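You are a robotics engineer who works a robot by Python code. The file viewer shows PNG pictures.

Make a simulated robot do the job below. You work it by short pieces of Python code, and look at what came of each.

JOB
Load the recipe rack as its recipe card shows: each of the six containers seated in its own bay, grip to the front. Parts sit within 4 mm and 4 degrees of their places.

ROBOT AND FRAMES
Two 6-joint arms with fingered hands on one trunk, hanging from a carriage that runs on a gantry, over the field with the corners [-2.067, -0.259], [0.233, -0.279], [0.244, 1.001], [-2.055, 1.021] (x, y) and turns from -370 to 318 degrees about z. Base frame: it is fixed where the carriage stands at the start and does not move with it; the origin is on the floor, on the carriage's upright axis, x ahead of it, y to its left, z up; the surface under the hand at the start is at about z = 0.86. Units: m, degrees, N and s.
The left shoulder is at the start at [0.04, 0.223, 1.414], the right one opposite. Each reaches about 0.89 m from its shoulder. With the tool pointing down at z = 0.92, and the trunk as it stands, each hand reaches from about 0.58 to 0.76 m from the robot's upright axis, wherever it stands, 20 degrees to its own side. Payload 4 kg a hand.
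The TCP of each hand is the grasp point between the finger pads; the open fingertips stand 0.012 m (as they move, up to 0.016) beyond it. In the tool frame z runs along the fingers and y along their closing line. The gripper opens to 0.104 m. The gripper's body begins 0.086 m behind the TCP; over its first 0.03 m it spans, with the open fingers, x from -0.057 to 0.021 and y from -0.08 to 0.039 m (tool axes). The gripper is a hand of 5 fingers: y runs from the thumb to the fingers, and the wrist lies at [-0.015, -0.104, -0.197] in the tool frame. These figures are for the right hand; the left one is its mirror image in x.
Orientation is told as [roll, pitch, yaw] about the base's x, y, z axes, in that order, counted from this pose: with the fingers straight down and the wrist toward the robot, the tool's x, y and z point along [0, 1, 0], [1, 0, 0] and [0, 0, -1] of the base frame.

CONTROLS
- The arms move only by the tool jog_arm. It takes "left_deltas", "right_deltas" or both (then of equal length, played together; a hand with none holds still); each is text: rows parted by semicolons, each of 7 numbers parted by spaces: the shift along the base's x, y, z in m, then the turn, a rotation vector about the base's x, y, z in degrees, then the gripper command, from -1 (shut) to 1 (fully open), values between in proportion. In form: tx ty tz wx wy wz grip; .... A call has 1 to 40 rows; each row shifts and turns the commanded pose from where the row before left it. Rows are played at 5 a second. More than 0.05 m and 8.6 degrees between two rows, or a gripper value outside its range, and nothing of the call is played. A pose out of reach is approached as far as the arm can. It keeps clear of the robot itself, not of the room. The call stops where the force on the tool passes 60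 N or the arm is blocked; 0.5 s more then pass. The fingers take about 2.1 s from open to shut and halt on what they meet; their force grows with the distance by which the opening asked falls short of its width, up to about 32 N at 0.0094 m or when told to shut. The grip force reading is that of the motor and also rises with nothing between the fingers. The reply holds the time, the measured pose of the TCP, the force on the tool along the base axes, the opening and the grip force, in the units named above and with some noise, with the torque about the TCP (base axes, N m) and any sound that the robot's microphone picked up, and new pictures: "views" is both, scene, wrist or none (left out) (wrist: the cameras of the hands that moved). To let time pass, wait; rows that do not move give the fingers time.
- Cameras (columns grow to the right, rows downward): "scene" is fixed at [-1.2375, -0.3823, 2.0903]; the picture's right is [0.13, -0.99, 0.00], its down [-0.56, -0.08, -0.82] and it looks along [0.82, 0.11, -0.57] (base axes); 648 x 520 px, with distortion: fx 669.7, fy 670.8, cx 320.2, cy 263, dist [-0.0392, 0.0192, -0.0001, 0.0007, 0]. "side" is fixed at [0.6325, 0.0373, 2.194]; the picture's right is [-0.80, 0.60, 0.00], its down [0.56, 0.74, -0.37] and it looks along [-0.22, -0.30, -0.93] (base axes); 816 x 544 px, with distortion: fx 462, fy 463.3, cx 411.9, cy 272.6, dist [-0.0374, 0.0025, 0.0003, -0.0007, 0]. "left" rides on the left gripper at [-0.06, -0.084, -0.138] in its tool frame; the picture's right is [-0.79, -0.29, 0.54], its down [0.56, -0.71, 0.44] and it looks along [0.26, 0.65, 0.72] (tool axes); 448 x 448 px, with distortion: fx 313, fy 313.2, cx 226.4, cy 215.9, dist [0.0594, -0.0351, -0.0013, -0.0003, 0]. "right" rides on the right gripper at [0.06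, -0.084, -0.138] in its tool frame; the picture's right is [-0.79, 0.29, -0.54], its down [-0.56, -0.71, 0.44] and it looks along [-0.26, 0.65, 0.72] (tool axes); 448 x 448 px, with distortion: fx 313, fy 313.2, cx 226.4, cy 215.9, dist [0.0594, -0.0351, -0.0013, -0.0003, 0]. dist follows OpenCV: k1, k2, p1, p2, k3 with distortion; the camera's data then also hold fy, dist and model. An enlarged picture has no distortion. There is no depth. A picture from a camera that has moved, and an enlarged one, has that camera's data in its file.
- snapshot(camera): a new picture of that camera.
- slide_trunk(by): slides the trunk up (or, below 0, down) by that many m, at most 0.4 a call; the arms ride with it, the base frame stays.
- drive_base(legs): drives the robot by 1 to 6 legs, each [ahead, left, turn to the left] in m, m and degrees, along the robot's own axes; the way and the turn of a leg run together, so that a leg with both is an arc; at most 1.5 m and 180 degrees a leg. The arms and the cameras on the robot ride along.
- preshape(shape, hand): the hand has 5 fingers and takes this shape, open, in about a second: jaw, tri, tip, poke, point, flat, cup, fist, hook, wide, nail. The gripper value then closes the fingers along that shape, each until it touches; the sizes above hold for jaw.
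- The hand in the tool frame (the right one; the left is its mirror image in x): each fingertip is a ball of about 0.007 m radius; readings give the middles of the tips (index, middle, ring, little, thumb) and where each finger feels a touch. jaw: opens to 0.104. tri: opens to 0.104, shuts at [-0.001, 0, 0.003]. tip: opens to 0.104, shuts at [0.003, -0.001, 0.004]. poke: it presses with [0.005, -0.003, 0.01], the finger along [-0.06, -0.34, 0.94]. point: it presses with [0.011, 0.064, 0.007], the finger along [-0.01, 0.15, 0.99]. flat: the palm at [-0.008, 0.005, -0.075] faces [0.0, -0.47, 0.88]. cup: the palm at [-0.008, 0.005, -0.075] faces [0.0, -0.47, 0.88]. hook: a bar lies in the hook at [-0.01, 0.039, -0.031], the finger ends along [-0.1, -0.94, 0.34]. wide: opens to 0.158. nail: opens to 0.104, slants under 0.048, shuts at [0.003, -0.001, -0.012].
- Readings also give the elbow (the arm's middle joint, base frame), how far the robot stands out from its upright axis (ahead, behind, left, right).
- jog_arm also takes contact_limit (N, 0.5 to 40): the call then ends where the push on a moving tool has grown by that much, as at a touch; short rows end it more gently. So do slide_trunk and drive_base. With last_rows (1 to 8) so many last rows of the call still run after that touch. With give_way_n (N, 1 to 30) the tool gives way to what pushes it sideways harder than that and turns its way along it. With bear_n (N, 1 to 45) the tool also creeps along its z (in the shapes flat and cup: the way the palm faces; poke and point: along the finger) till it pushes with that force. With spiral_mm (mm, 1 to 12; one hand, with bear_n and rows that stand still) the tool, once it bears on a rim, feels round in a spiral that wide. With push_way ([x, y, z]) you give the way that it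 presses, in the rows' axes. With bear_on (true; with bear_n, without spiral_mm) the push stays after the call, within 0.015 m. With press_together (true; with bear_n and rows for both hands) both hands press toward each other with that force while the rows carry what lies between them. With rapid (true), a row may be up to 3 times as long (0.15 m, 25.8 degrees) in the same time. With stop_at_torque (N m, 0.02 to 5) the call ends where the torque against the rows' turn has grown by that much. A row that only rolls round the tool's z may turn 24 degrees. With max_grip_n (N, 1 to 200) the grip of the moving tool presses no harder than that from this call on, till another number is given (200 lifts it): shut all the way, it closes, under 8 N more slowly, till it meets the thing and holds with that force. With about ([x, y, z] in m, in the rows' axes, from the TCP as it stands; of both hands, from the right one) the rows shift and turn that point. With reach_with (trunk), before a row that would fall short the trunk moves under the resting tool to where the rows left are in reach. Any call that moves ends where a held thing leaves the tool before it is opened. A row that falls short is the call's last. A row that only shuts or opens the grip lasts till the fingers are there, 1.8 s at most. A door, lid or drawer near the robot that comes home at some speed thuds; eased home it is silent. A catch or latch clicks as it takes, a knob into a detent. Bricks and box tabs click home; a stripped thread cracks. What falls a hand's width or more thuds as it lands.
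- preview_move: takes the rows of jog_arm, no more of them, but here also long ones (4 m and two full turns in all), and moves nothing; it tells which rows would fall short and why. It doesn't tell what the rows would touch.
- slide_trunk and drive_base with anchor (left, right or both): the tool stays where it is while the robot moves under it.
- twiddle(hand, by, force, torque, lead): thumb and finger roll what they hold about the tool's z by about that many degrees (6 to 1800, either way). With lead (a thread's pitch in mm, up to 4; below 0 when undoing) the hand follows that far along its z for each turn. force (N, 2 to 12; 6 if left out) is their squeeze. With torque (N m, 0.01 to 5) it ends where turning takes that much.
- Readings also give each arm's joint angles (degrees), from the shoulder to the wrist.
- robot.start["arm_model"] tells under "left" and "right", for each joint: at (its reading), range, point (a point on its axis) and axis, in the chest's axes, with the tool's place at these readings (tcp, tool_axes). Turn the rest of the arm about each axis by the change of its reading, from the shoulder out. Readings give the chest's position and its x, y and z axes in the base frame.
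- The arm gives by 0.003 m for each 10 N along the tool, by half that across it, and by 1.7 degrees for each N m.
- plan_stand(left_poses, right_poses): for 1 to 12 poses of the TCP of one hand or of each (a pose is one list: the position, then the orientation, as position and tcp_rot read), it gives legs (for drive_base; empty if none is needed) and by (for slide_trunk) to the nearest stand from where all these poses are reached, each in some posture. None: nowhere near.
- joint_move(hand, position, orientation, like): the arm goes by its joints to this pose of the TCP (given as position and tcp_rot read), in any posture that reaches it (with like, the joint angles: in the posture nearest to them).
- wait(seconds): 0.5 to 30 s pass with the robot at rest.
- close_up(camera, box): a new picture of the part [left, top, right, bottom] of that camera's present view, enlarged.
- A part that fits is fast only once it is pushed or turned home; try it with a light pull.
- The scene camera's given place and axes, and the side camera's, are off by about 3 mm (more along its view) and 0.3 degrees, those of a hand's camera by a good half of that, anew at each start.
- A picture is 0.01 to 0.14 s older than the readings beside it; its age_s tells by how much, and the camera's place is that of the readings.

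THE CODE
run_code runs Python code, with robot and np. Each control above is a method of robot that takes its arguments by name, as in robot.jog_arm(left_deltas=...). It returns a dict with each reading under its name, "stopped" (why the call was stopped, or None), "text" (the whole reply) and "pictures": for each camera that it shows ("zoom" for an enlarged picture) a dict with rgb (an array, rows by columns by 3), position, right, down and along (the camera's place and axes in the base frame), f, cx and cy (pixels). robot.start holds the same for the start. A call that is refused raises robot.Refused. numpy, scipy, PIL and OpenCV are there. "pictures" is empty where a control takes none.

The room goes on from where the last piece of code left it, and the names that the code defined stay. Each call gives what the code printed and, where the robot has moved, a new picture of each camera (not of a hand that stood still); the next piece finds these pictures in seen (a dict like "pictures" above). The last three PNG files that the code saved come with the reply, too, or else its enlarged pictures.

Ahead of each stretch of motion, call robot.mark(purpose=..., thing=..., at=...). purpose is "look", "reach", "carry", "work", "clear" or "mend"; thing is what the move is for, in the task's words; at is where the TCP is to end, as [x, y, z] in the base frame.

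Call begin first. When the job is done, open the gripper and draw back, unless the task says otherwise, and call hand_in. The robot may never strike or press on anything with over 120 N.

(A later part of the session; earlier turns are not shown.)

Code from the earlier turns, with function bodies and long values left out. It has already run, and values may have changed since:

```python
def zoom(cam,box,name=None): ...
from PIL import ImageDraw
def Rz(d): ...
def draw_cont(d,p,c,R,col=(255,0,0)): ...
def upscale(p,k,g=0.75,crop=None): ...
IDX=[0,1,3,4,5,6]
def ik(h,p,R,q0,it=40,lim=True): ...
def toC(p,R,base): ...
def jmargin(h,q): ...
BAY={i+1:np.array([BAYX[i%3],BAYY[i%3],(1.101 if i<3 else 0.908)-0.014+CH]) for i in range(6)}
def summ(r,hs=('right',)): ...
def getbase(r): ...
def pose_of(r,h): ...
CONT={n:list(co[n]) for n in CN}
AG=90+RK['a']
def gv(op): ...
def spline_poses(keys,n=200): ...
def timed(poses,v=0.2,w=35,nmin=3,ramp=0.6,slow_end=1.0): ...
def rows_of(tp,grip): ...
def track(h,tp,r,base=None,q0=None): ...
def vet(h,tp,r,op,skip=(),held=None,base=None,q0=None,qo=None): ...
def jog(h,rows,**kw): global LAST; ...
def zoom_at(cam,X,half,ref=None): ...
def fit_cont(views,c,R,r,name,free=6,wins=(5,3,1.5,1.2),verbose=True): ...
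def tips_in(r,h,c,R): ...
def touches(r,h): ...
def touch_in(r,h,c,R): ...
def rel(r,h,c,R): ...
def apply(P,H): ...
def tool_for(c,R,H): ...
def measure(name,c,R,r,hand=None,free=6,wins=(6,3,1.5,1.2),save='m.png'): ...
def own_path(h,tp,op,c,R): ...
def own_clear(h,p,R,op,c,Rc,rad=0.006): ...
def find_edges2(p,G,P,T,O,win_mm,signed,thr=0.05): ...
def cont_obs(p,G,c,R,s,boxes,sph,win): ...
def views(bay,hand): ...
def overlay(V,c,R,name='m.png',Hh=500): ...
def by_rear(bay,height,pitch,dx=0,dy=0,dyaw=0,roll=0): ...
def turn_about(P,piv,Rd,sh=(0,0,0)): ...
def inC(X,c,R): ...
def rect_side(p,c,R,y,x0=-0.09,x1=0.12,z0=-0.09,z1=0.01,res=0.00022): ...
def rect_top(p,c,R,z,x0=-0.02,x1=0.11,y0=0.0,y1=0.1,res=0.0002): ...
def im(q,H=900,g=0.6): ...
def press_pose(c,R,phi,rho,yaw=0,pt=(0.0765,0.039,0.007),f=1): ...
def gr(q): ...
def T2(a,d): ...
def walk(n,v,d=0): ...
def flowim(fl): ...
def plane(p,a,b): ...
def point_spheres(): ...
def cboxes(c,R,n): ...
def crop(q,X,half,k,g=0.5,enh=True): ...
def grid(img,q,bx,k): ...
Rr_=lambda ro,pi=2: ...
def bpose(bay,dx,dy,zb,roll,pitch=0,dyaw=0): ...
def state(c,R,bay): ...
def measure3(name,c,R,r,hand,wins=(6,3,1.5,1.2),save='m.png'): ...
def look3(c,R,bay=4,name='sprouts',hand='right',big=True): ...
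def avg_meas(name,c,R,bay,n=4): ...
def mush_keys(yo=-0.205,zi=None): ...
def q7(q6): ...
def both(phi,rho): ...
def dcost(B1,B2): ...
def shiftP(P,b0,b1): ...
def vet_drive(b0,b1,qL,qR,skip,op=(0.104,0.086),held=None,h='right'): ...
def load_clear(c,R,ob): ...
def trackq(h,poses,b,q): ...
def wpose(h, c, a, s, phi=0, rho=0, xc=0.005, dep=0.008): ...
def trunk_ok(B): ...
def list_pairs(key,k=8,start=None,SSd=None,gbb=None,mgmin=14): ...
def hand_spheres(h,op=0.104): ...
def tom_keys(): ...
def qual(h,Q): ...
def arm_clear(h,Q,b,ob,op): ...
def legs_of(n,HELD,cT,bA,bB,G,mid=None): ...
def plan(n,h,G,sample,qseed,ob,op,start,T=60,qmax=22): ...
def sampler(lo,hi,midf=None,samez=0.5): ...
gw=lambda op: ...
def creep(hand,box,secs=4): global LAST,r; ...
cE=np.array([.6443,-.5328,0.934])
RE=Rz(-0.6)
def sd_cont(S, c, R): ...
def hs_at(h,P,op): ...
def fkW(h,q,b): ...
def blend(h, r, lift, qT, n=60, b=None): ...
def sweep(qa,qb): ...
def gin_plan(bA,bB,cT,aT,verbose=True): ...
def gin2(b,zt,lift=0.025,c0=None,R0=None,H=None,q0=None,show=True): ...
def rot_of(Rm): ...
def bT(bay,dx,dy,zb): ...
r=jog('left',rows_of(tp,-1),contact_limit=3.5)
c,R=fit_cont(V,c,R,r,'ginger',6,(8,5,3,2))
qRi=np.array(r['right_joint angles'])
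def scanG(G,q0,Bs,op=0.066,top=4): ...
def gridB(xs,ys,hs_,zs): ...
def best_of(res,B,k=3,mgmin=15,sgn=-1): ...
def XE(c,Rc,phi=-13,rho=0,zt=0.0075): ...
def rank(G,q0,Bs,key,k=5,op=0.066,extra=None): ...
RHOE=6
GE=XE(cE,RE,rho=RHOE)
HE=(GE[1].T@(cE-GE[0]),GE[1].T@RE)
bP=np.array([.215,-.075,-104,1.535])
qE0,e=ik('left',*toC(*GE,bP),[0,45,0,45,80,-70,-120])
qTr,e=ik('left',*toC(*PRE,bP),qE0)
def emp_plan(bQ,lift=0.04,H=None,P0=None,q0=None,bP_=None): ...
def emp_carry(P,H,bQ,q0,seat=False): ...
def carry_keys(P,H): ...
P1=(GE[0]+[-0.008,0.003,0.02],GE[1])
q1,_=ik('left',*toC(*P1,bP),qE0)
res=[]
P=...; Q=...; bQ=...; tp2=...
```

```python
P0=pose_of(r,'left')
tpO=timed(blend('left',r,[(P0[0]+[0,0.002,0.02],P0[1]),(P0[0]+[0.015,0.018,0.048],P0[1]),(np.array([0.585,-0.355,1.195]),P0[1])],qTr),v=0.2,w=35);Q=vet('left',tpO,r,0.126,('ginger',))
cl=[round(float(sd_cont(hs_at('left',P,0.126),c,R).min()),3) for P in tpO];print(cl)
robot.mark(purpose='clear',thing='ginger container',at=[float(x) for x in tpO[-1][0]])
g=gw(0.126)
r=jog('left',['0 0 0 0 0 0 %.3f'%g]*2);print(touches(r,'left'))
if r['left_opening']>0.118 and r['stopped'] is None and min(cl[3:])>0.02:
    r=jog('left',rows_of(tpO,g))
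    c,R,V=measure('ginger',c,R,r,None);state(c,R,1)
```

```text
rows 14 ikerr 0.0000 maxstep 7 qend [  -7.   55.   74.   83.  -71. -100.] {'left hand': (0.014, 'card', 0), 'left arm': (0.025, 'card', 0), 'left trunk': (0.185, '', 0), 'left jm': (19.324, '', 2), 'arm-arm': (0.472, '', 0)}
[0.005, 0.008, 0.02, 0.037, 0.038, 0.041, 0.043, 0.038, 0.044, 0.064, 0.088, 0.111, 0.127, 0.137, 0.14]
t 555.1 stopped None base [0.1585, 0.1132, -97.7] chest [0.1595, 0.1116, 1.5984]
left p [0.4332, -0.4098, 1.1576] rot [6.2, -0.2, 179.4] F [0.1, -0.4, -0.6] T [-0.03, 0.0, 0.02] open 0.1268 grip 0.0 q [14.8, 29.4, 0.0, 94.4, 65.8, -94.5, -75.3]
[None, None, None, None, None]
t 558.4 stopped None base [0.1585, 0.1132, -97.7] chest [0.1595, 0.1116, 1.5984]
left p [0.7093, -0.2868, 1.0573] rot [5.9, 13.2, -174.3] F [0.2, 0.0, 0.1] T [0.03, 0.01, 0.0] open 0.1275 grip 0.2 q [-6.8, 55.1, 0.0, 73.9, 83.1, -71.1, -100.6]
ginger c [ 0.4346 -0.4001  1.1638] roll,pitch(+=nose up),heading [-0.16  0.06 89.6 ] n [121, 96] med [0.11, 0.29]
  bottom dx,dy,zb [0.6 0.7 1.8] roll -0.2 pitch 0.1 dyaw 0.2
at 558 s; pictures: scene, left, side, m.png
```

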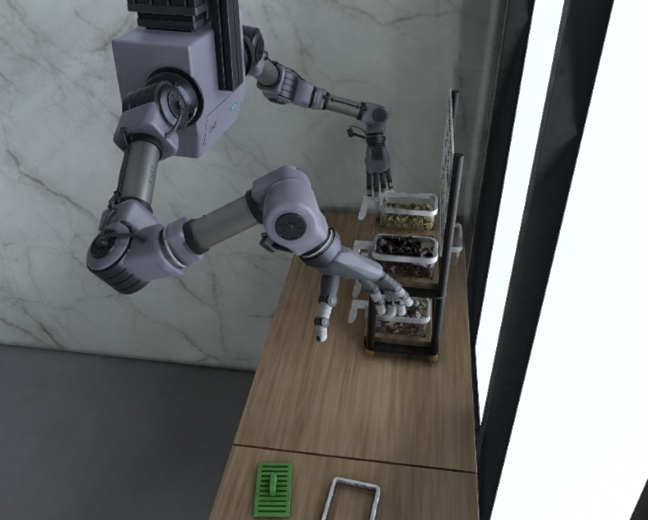

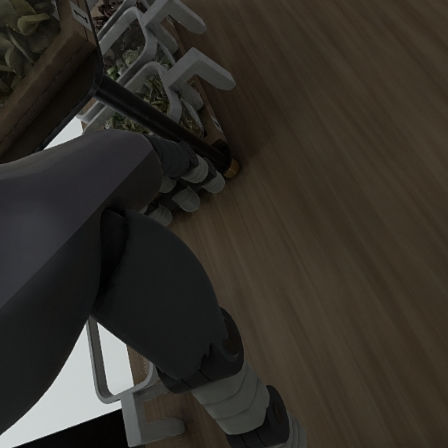

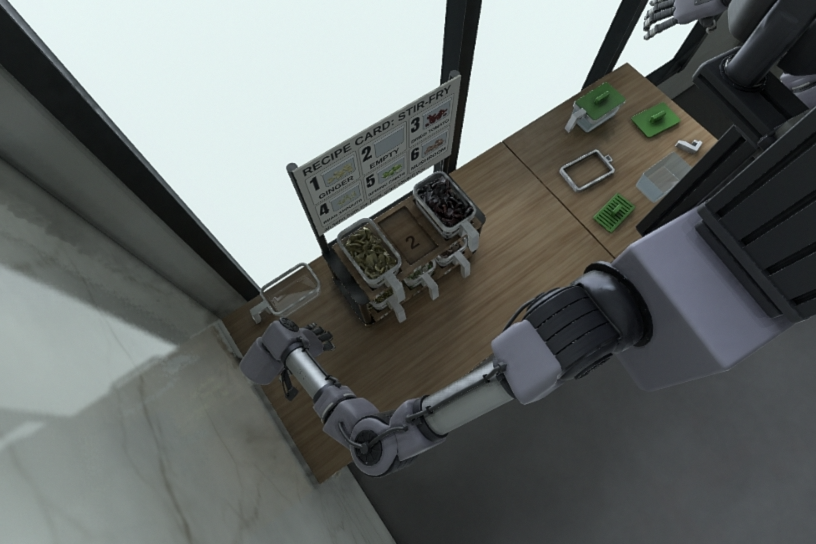

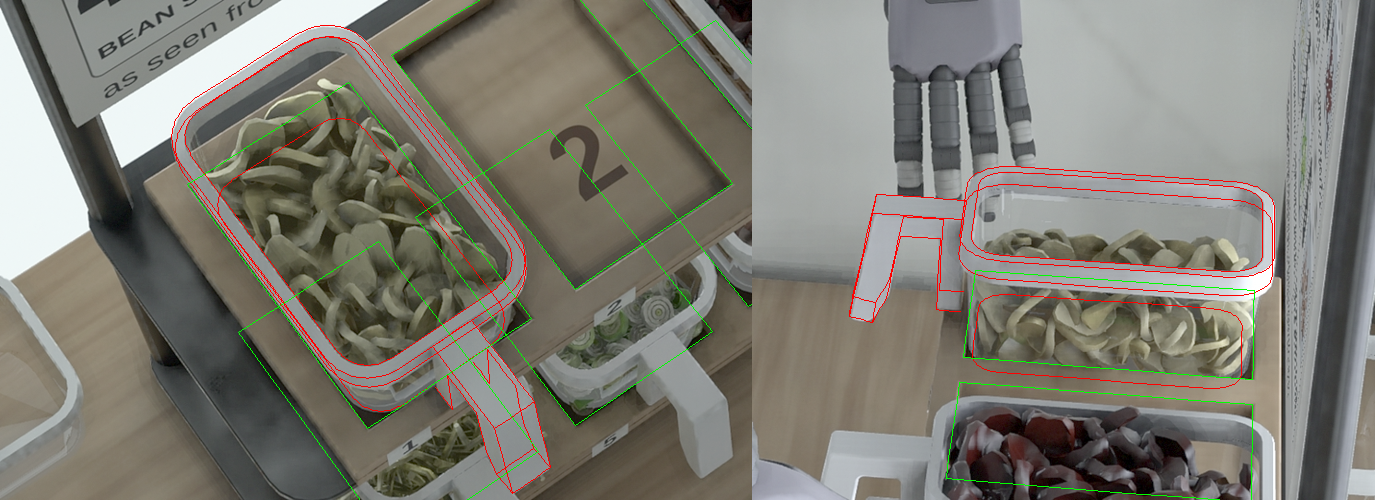

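```python
CONT['ginger']=[0.4346,-0.4001,89.6,1.162]
V=[zoom_at('side',cE+[0.02,0,-0.02],52)]
cE2,RE2=fit_cont(V,cE,RE,r,'empty',3,(5,3,1.5));print(cE2-cE)
if np.linalg.norm(cE2-cE)<0.004: cE,RE=cE2,RE2
GE=XE(cE,RE,rho=RHOE);HE=(GE[1].T@(cE-GE[0]),GE[1].T@RE)
robot.mark(purpose='reach',thing='empty container',at=[float(x) for x in GE[0]])
r=robot.preshape(shape='tri',hand='left');LAST=r
r=robot.slide_trunk(by=float(bP[3]-getbase(r)[3]));LAST=r;summ(r,('left',))
qLn=np.array(r['left_joint angles'])
leg=vet_drive(getbase(r),bP,qLn,qRi,(),op=(0.104,0.126))
r=robot.drive_base(legs=[leg]);LAST=r;summ(r,('left',))
```

```text
empty c [ 0.6444 -0.5326  0.934 ] roll,pitch(+=nose up),heading [ 0.    0.   -0.56] n [70] med [0.24]
[0.0001 0.0002 0.    ]
t 560.6 stopped None base [0.1585, 0.1132, -97.7] chest [0.1577, 0.1135, 1.5366]
left p [0.7099, -0.2872, 0.9929] rot [5.7, 13.1, -174.3] F [-0.7, -0.4, -1.0] T [0.01, -0.01, 0.0] open 0.1041 grip 0.1 q [-6.6, 54.9, 0.0, 73.6, 83.1, -71.3, -100.8]
drive [ 0.175  0.092 -6.427] {'left hand': (0.035, 'empty0', 12), 'left arm': (0.036, 'wall', 11), 'right hand': (0.11, 'window', 14), 'right arm': (0.23, 'window', 14), 'arm-arm': (0.505, '', 0), 'body': (0.217, 'tomato1', 14)}
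t 562.5 stopped None base [0.2185, -0.0782, -104.1] chest [0.2156, -0.079, 1.535]
left p [0.7198, -0.5354, 0.9935] rot [5.8, 13.2, 179.4] F [0.0, 0.4, -0.1] T [0.01, 0.01, 0.03] open 0.1041 grip 0.0 q [-6.6, 54.9, 0.0, 73.5, 83.1, -71.3, -100.8]
at 562 s; pictures: scene, right, left, side, 514_zoom.png
```

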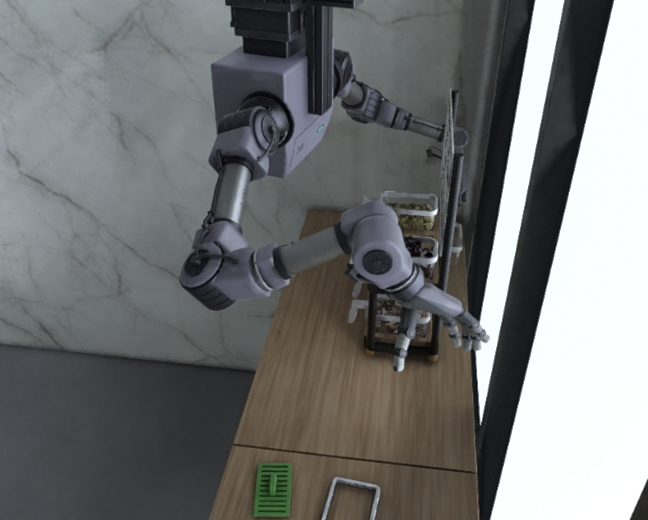

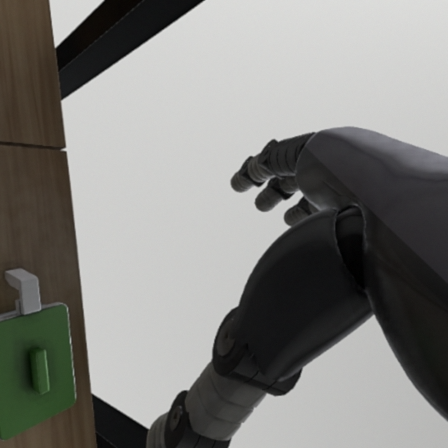

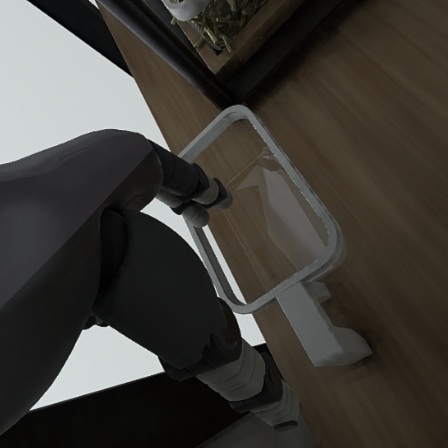

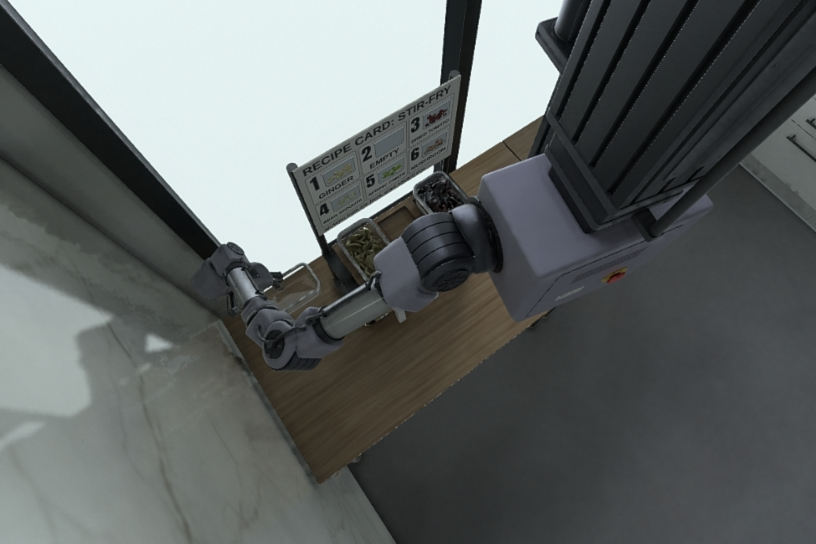

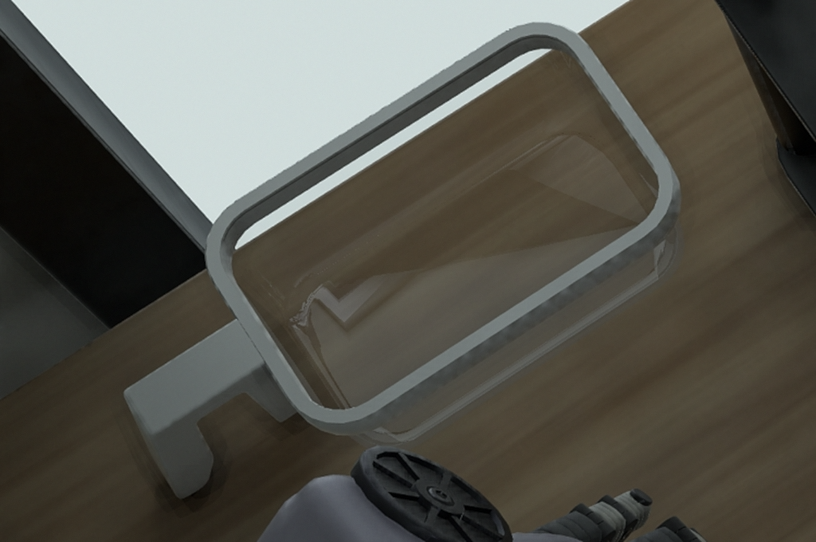

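```python
v=zoom('left',[150,80,448,420]);qq,I=upscale(v,2.0,g=0.5);d=ImageDraw.Draw(I);draw_cont(d,qq,cE,RE);I.save('m.png')
c_,R_=fit_cont([v],cE,RE,r,'empty',3,(8,5,3,1.5));print(c_-cE)
P0=pose_of(r,'left')
tp=timed(spline_poses([P0,(GE[0]+[-0.002,0,0.035],GE[1]),(GE[0]+[0,0,0.02],GE[1]),GE]),v=0.04,w=15,ramp=0.3)
Q=vet('left',tp,r,0.07,('empty',));own_path('left',tp,0.070,cE,RE)
```

```text
empty c [ 0.6454 -0.5313  0.934 ] roll,pitch(+=nose up),heading [ 0.    0.   -0.46] n [94] med [0.37]
[0.0011 0.0013 0.    ]
rows 12 ikerr 0.0000 maxstep 3 qend [  10.   45.   45.   74.  -73. -121.] {'left hand': (0.043, 'table', 12), 'left arm': (0.009, 'wall', 8), 'left trunk': (0.24, '', 12), 'left jm': (41.671, '', 9), 'arm-arm': (0.493, '', 12)}
  own [50 49 43 36 28 21 14  9  6  6  6  4  3]
at 562 s; pictures: m.png
```

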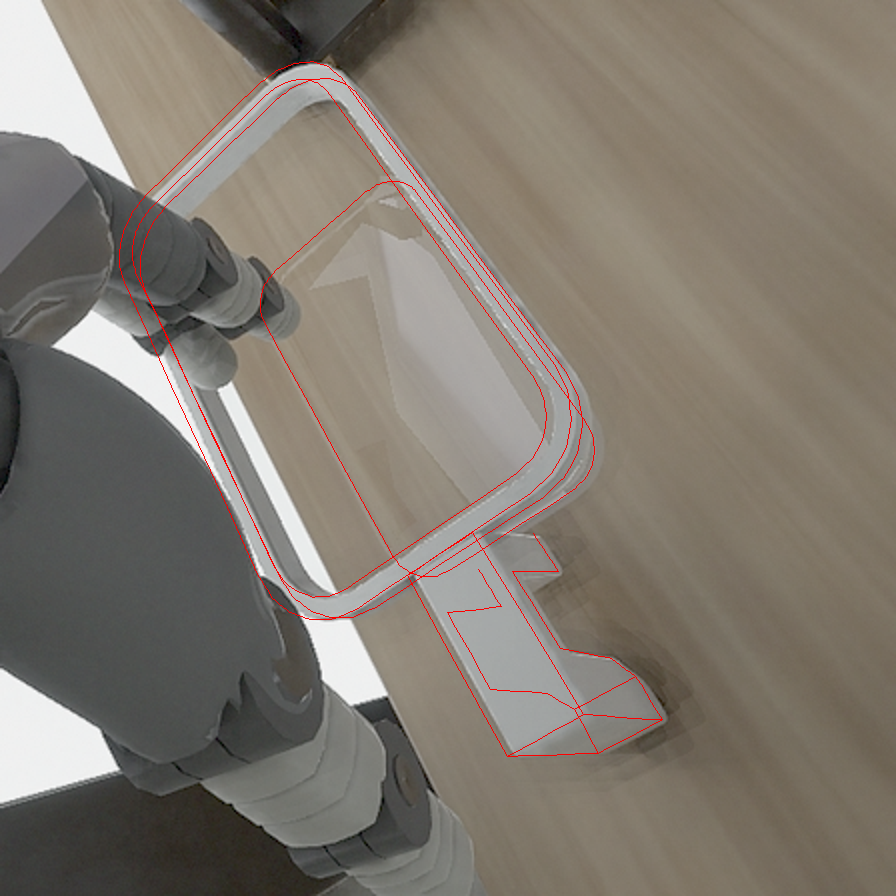

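```python
n=len(tp)-1;gs=np.maximum(np.linspace(1,1-1.7*(1-gv(0.072)),n+1)[1:],gv(0.072))
r=jog('left',rows_of(tp,gs),contact_limit=3);print(touches(r,'left'));print(np.round(tips_in(r,'left',cE,RE),4))
if r['stopped'] is None and all(t is None for t in touches(r,'left')):
    r=jog('left',['0 0 0 0 0 0 -1']*2);print(touches(r,'left'),r['left_fingertips']);print(np.round(tips_in(r,'left',cE,RE),4));print(touch_in(r,'left',cE,RE))
V=[zoom_at('side',cE+[0.02,0,-0.02],52),zoom('left',[150,80,448,448])]
c,R=fit_cont(V,cE,RE,r,'empty',6,(8,5,3,1.5));overlay(V,c,R,'m.png',700)
```

```text
t 566.2 stopped None base [0.2187, -0.0787, -104.1] chest [0.2158, -0.0795, 1.5349]
left p [0.7441, -0.5341, 0.9231] rot [5.8, 13.1, 179.3] F [0.4, -0.7, 0.1] T [0.01, 0.02, 0.02] open 0.0721 grip 0.1 q [10.3, 44.6, 0.0, 44.1, 73.6, -73.3, -120.8]
[None, None, None, None, None]
[[ 0.0581  0.0081 -0.0257]
 [ 0.0586 -0.011  -0.0236]
 [ 0.0935 -0.0211  0.0463]
 [ 0.0943 -0.0361  0.0547]
 [ 0.1426 -0.001  -0.0033]]
t 567.7 stopped None base [0.2187, -0.0787, -104.1] chest [0.2168, -0.0795, 1.5346]
left p [0.7448, -0.5346, 0.9232] rot [5.8, 13.0, 179.3] F [0.7, -0.1, 0.6] T [0.03, 0.19, 0.01] open 0.0479 grip 32.3 q [10.4, 44.7, 0.0, 44.0, 73.8, -73.4, -120.9]
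[[-0.0079, 0.0279, 0.005], [0.0108, 0.0273, 0.0043], None, None, [0.0, -0.0292, 0.0025]] [[-0.0076, 0.0323, 0.004], [0.0098, 0.0315, 0.0024], [0.0262, -0.0073, -0.0584], [0.0414, -0.01, -0.0649], [0.0003, -0.0341, 0.0022]]
[[ 0.0701  0.0062 -0.0227]
 [ 0.07   -0.011  -0.0192]
 [ 0.0939 -0.0212  0.05  ]
 [ 0.0946 -0.0356  0.0584]
 [ 0.1342 -0.0016 -0.0052]]
[array([ 0.0746,  0.0064, -0.0227]), array([ 0.0745, -0.0122, -0.02  ]), None, None, array([ 0.1295, -0.0014, -0.0067])]
empty c [ 0.6472 -0.5323  0.9331] roll,pitch(+=nose up),heading [-0.82  0.15 -0.86] n [14, 60] med [0.2, 0.27]
at 568 s; pictures: scene, left, side, m.png
```

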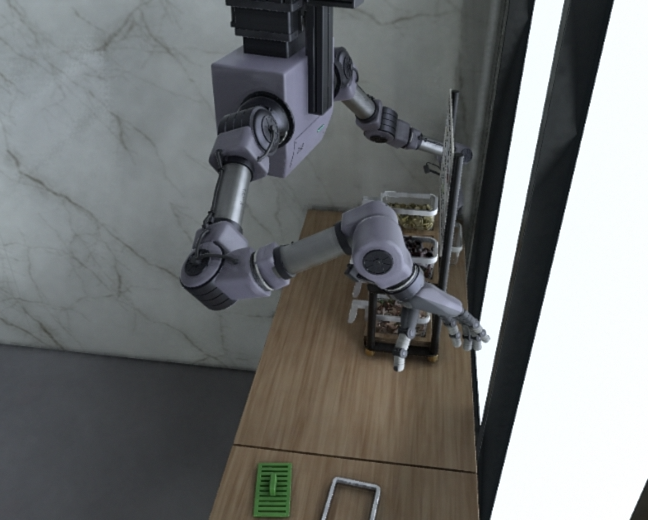

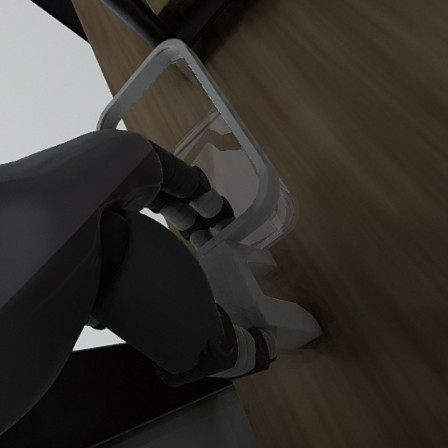

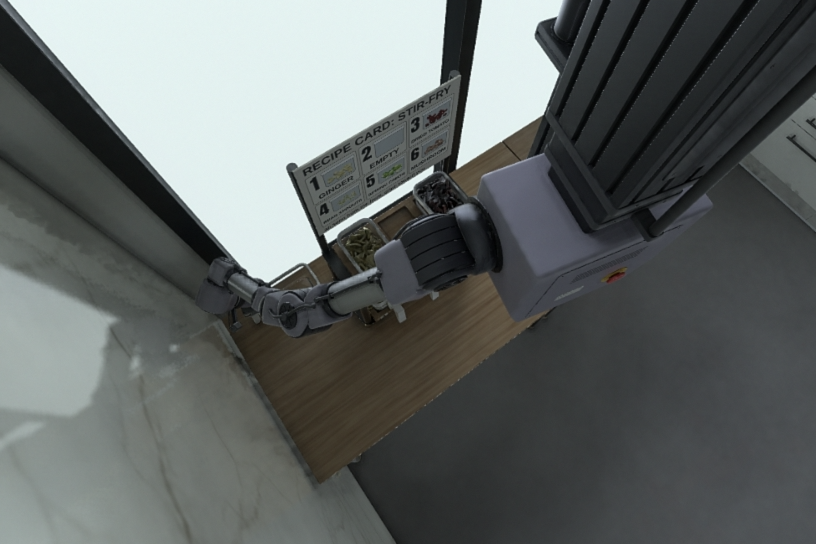

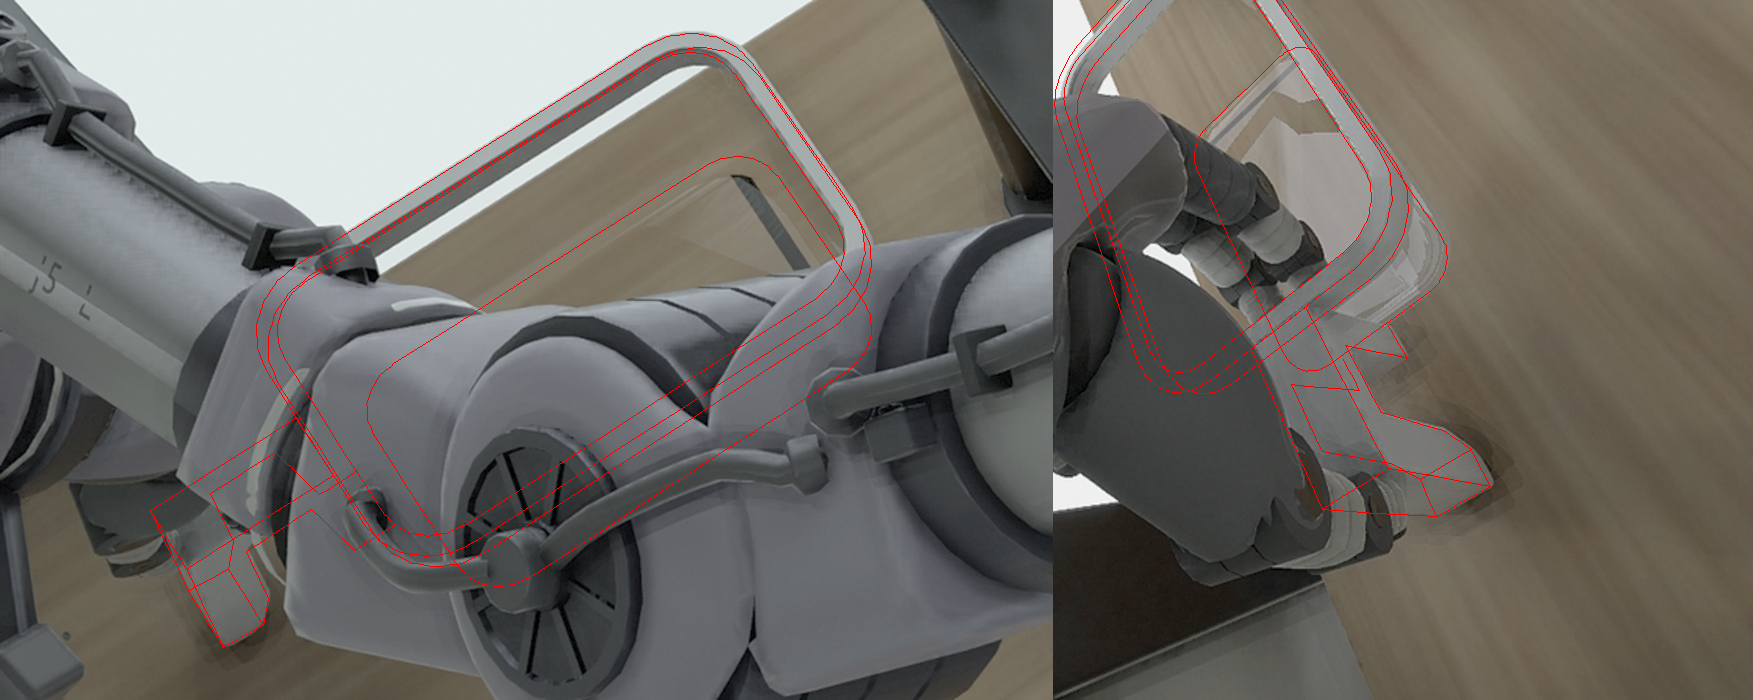

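```python
HELD=rel(r,'left',c,R)
robot.mark(purpose='carry',thing='empty container',at=[float(x) for x in tool_for(BAY[2],Rz(AG),HELD)[0]])
P0=pose_of(r,'left');tp=timed(spline_poses([P0,(P0[0]+[-0.001,0.001,0.01],P0[1]),(P0[0]+[-0.007,0.004,0.022],P0[1])]),v=0.03,w=10,ramp=0.3)
r=jog('left',rows_of(tp,-1));print(touches(r,'left'),r['left_fingertips'])
c,R=apply(pose_of(r,'left'),HELD);print(c)
V=[zoom_at('side',c+[0.02,0,-0.02],52),zoom('left',[100,20,420,400])]
c,R=fit_cont(V,c,R,r,'empty',6,(14,8,5,3,1.5));overlay(V,c,R,'m.png',700);print(np.round(tips_in(r,'left',c,R),4))
```

```text
t 569.2 stopped None base [0.2187, -0.0787, -104.1] chest [0.2167, -0.0794, 1.5345]
left p [0.7379, -0.5303, 0.9452] rot [5.8, 12.9, 179.4] F [0.3, -0.2, -1.2] T [-0.03, -0.06, -0.01] open 0.0433 grip 32.1 q [1.7, 48.3, 0.0, 57.5, 78.1, -72.6, -112.6]
[[-0.0078, 0.0282, 0.0049], [0.0103, 0.027, 0.0054], None, None, [0.0007, -0.0305, 0.0027]] [[-0.0081, 0.0312, 0.0043], [0.0101, 0.0314, 0.004], [0.0267, -0.0041, -0.0647], [0.0426, -0.0078, -0.0695], [0.0009, -0.0335, 0.0032]]
[ 0.6403 -0.5282  0.9553]
empty c [ 0.6386 -0.5284  0.9504] roll,pitch(+=nose up),heading [-0.73 -0.79 -2.27] n [33, 77] med [0.28, 0.33]
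[[ 0.0695  0.009  -0.018 ]
 [ 0.0694 -0.0091 -0.0161]
 [ 0.0897 -0.0191  0.0596]
 [ 0.0924 -0.0345  0.0665]
 [ 0.1326  0.0018 -0.0025]]
at 569 s; pictures: scene, left, side, m.png
```

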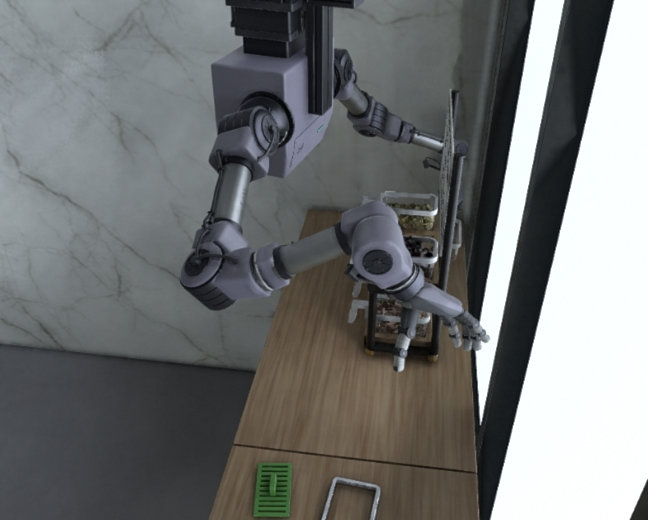

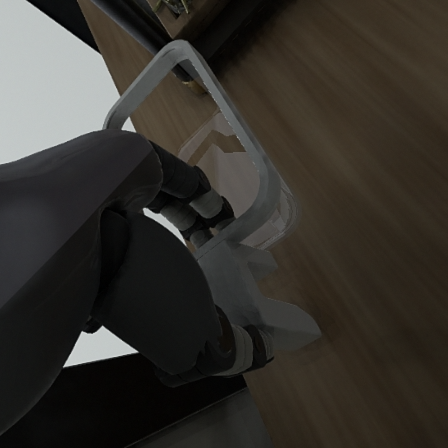

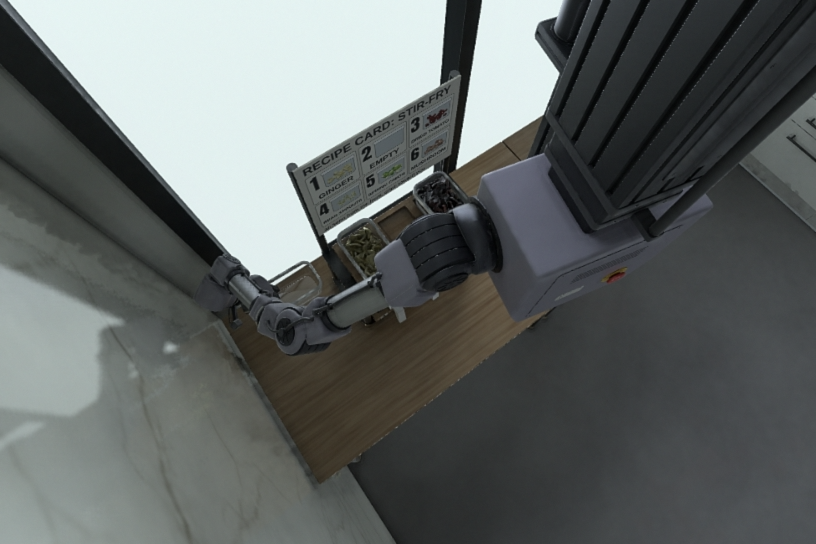

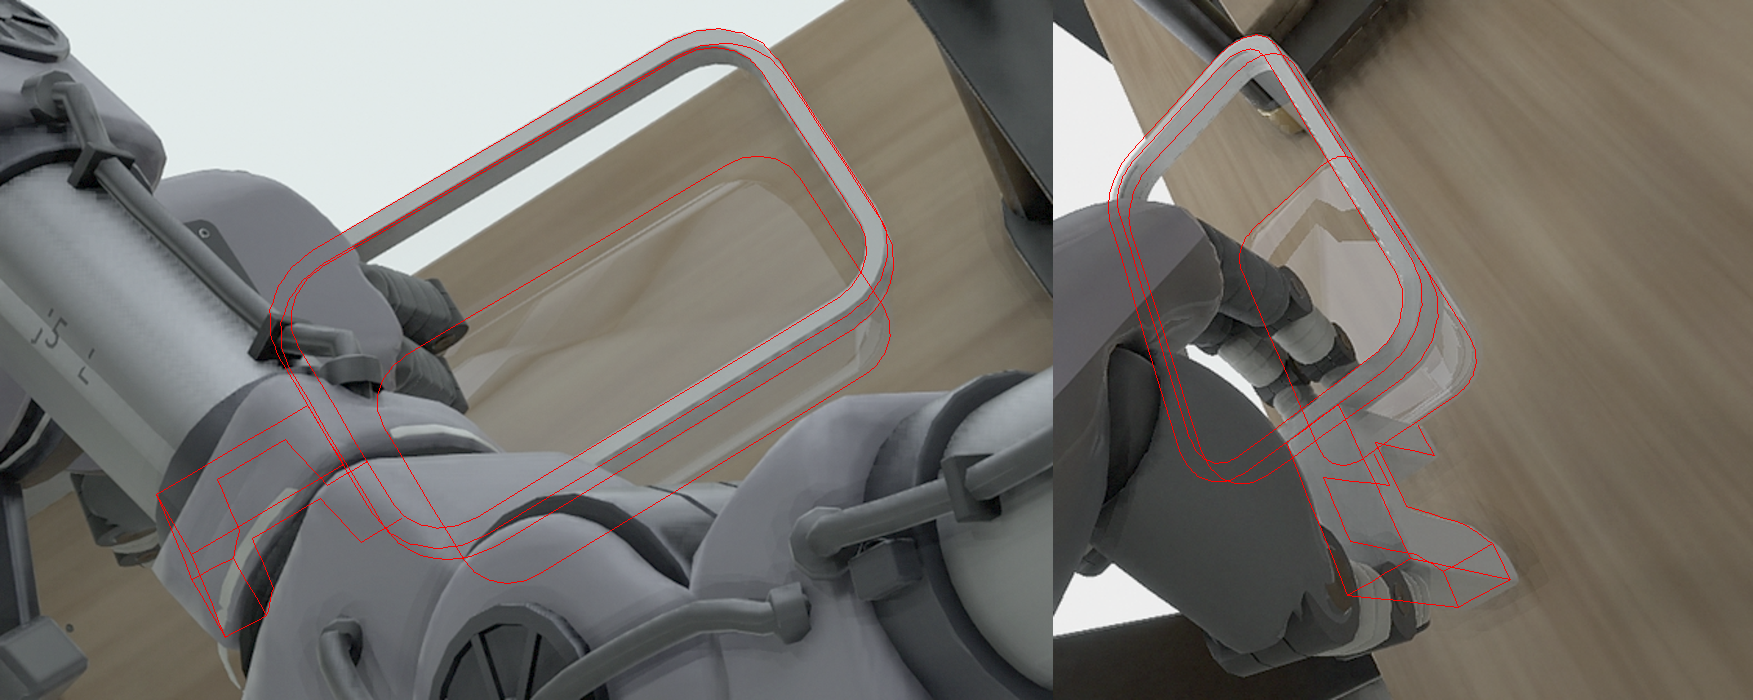

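```python
HELD=rel(r,'left',c,R);vA=zoom('left',[100,20,420,400])
r=robot.slide_trunk(by=0.077);LAST=r;summ(r,('left',));print(touches(r,'left'))
c,R=apply(pose_of(r,'left'),HELD);print(c)
V=[zoom_at('side',c+[0.02,0,-0.02],56),zoom('left',[100,20,420,400])]
c,R=fit_cont(V,c,R,r,'empty',6,(8,5,3,1.5));overlay(V,c,R,'m.png',700);print(np.round(tips_in(r,'left',c,R),4))
HELD=rel(r,'left',c,R)
b0=getbase(r);qLn=np.array(r['left_joint angles'])
b1=np.array([b0[0]-0.008,0.265,b0[2]+0.7,b0[3]]);bQ=np.array([0.05,0.375,-98,b0[3]])
l1=vet_drive(b0,b1,qLn,qRi,('empty',),op=(0.05,0.126),held=HELD,h='left');l2=vet_drive(b1,bQ,qLn,qRi,('empty',),op=(0.05,0.126),held=HELD,h='left')
P=fkW('left',qLn,bQ);print(apply(P,HELD)[0]);tp2=timed(spline_poses(carry_keys(P,HELD)),v=0.14,w=25);Q=vet('left',tp2,r,0.05,('empty',),HELD,base=bQ)
```

```text
t 570.8 stopped None base [0.2187, -0.0787, -104.1] chest [0.2166, -0.0795, 1.6112]
left p [0.7379, -0.5292, 1.022] rot [5.8, 12.8, 179.4] F [0.5, -0.1, -0.2] T [-0.02, -0.13, 0.0] open 0.0433 grip 31.9 q [1.6, 48.3, 0.0, 57.7, 78.3, -72.6, -112.5]
[[-0.0078, 0.0281, 0.0047], [0.0097, 0.027, 0.0053], None, None, [-0.0001, -0.0298, 0.0025]]
[ 0.6386 -0.5273  1.0273]
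empty c [ 0.6382 -0.5284  1.0296] roll,pitch(+=nose up),heading [-0.32 -1.03 -0.67] n [30, 81] med [0.29, 0.3]
[[ 0.0701  0.0081 -0.0207]
 [ 0.0695 -0.01   -0.0187]
 [ 0.0901 -0.0203  0.0572]
 [ 0.0909 -0.0353  0.065 ]
 [ 0.134  -0.0003 -0.0059]]
drive [-0.333 -0.089  0.7  ] {'left hand': (0.063, 'wall', 0), 'left arm': (0.016, 'wall', 0), 'right hand': (0.106, 'window', 0), 'right arm': (0.225, 'window', 0), 'arm-arm': (0.498, '', 14), 'body': (0.256, 'card', 0)}
  load {'p4': (0.033, 3), 'uppp': (0.056, 10), 'p2': (0.03, 9)}
drive [-0.079 -0.176  5.257] {'left hand': (0.066, 'wall', 0), 'left arm': (0.019, 'wall', 0), 'right hand': (0.443, 'window', 0), 'right arm': (0.554, 'parts', 0), 'arm-arm': (0.498, '', 14), 'body': (0.48, 'ginger1', 0)}
  load {}
[ 0.5157 -0.0288  1.029 ]
rows 26 ikerr 0.0000 maxstep 11 qend [ 34.   7.  70.  -0. -79.   2.] {'left hand': (0.049, 'ginger0', 26), 'left arm': (0.14, 'wall', 0), 'left trunk': (0.116, '', 22), 'left jm': (20.917, '', 18), 'arm-arm': (0.436, '', 25)}
  load {'upp': (0.016, 26), 'ginger0': (0.022, 26), 'tomato0': (0.022, 26), 'card': (0.014, 26)}
at 571 s; pictures: scene, right, left, side, m.png
```

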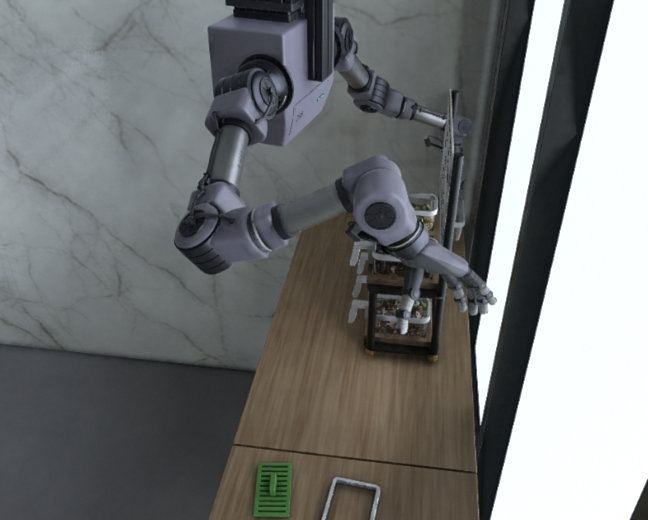

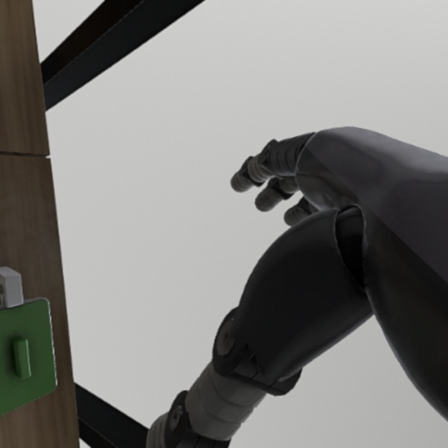

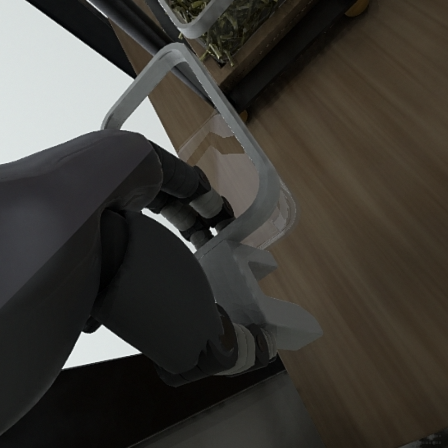

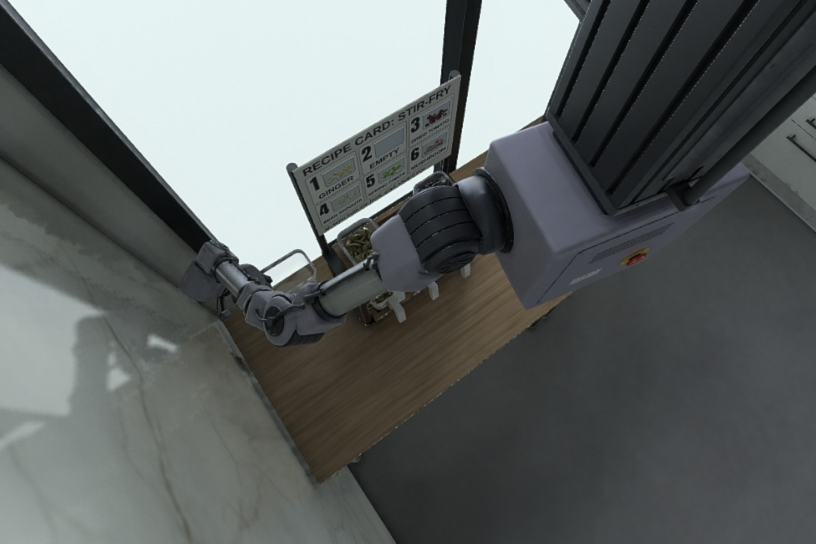

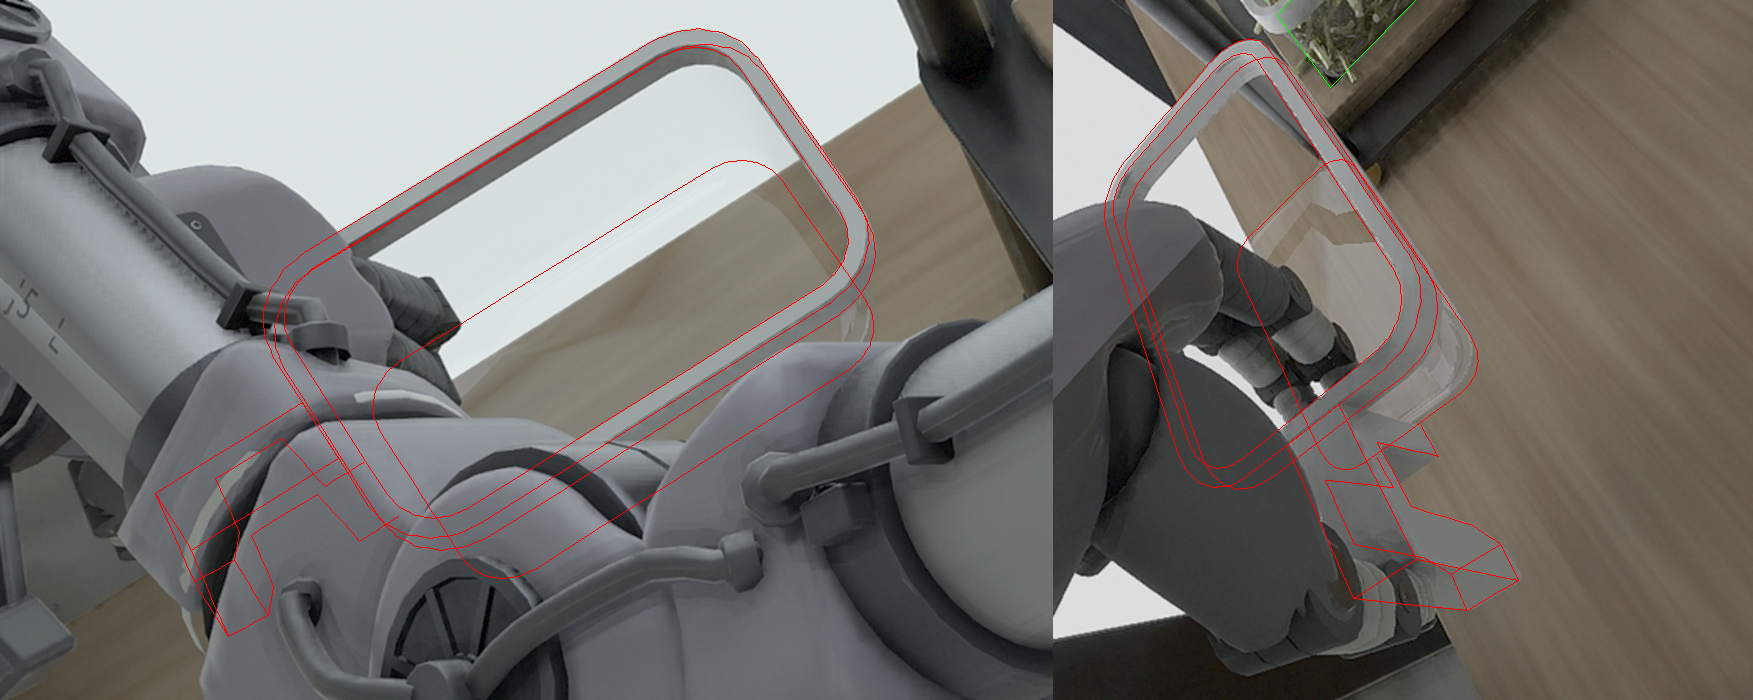

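```python
r=robot.drive_base(legs=[l1,l2]);LAST=r;summ(r,('left',));print(touches(r,'left'))
c,R=apply(pose_of(r,'left'),HELD);print(c)
V=[zoom_at('side',c+R@[0.02,0,-0.02],66),zoom_at('scene',c+R@[0.02,0,-0.02],56),zoom('left',[100,20,420,400])]
c,R=fit_cont(V,c,R,r,'empty',6,(8,5,3,1.5));overlay(V,c,R,'m.png',560);print(np.round(tips_in(r,'left',c,R),4))
print(rel(r,'left',c,R),HELD)
```

```text
t 574.4 stopped None base [0.0551, 0.3692, -97.6] chest [0.0538, 0.3691, 1.6123]
left p [0.6211, -0.0224, 1.0221] rot [5.9, 13.0, -174.5] F [0.3, 0.2, 0.0] T [-0.01, -0.06, -0.01] open 0.0432 grip 31.9 q [1.6, 48.4, 0.0, 57.6, 78.3, -72.6, -112.6]
[[-0.0075, 0.0283, 0.0056], [0.0106, 0.0269, 0.0053], None, None, [-0.0005, -0.0304, 0.0031]]
[ 0.5218 -0.0322  1.0293]
empty c [ 0.524  -0.033   1.0295] roll,pitch(+=nose up),heading [ 0.03 -1.35  5.88] n [45, 70, 82] med [0.55, 0.24, 0.52]
[[ 0.068   0.0084 -0.021 ]
 [ 0.0673 -0.0097 -0.0189]
 [ 0.088  -0.0195  0.057 ]
 [ 0.0887 -0.0345  0.065 ]
 [ 0.1319 -0.0004 -0.0063]]
(array([ 0.0042,  0.0935, -0.0289]), array([[-0.0273, -0.9945,  0.1014],
       [-0.9794,  0.0063, -0.202 ],
       [ 0.2003, -0.1048, -0.9741]])) (array([ 0.0032,  0.0956, -0.0293]), array([[-0.0193, -0.9955,  0.0933],
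       [-0.979 , -0.0001, -0.204 ],
       [ 0.2031, -0.0953, -0.9745]]))
at 574 s; pictures: scene, right, left, side
```

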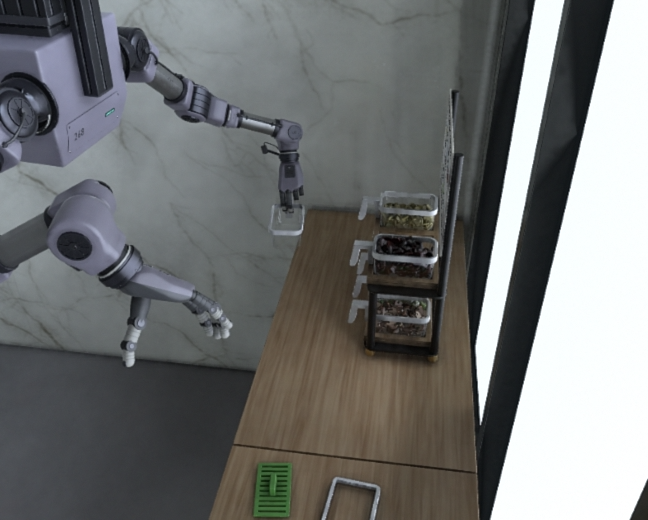

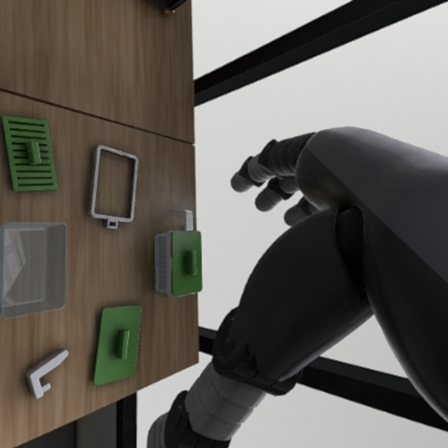

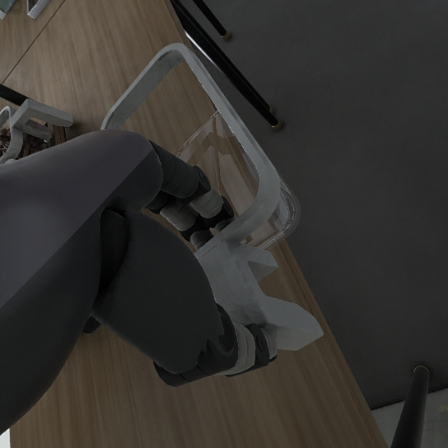

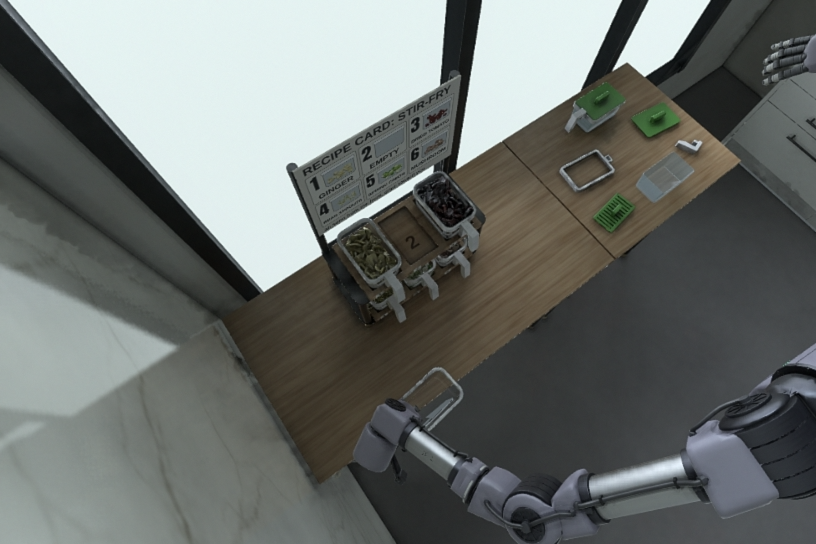

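```python
HELD=rel(r,'left',c,R);P0=pose_of(r,'left')
tp=timed(spline_poses(carry_keys(P0,HELD)),v=0.12,w=25,slow_end=2.0);Q=vet('left',tp,r,0.05,('empty',),HELD)
print('jm',min(jmargin('left',q_) for q_ in Q))
r=jog('left',rows_of(tp,-1));print(touches(r,'left'))
c,R=apply(pose_of(r,'left'),HELD);state(c,R,2)
V=[zoom_at('side',c+R@[0.02,0,-0.02],62),zoom_at('scene',c+R@[0.02,0,-0.02],50)]
c,R=fit_cont(V,c,R,r,'empty',6,(8,5,3,1.5));state(c,R,2);overlay(V,c,R,'m.png',680)
```

```text
rows 29 ikerr 0.0000 maxstep 11 qend [ 33.   7.  71.  -1. -79.   2.] {'left hand': (0.049, 'ginger0', 28), 'left arm': (0.135, 'wall', 0), 'left trunk': (0.113, '', 23), 'left jm': (20.73, '', 19), 'arm-arm': (0.435, '', 24)}
  load {'upp': (0.016, 29), 'ginger0': (0.022, 29), 'tomato0': (0.022, 29), 'card': (0.014, 29)}
jm 20.729533438133572
t 580.4 stopped None base [0.051, 0.3689, -98.0] chest [0.0533, 0.3694, 1.6123]
left p [0.3172, -0.2903, 1.1815] rot [5.7, 11.6, -91.2] F [1.2, 1.4, -0.7] T [0.06, -0.02, 0.02] open 0.043 grip 31.9 q [33.6, 6.5, 0.0, 70.2, -1.0, -78.8, 1.8]
[[-0.0096, 0.0284, 0.0053], [0.0096, 0.0262, 0.0041], None, None, [-0.0017, -0.0293, 0.0031]]
  bottom dx,dy,zb [-1.3 11.8 29.3] roll 0.2 pitch 0.1 dyaw -0.2
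empty c [ 0.3178 -0.3901  1.1886] roll,pitch(+=nose up),heading [-0.81 -1.26 90.67] n [87, 92] med [0.14, 0.24]
  bottom dx,dy,zb [ 1.3 11.2 26.6] roll -0.8 pitch -1.3 dyaw 1.3
at 580 s; pictures: scene, left, side, m.png
```

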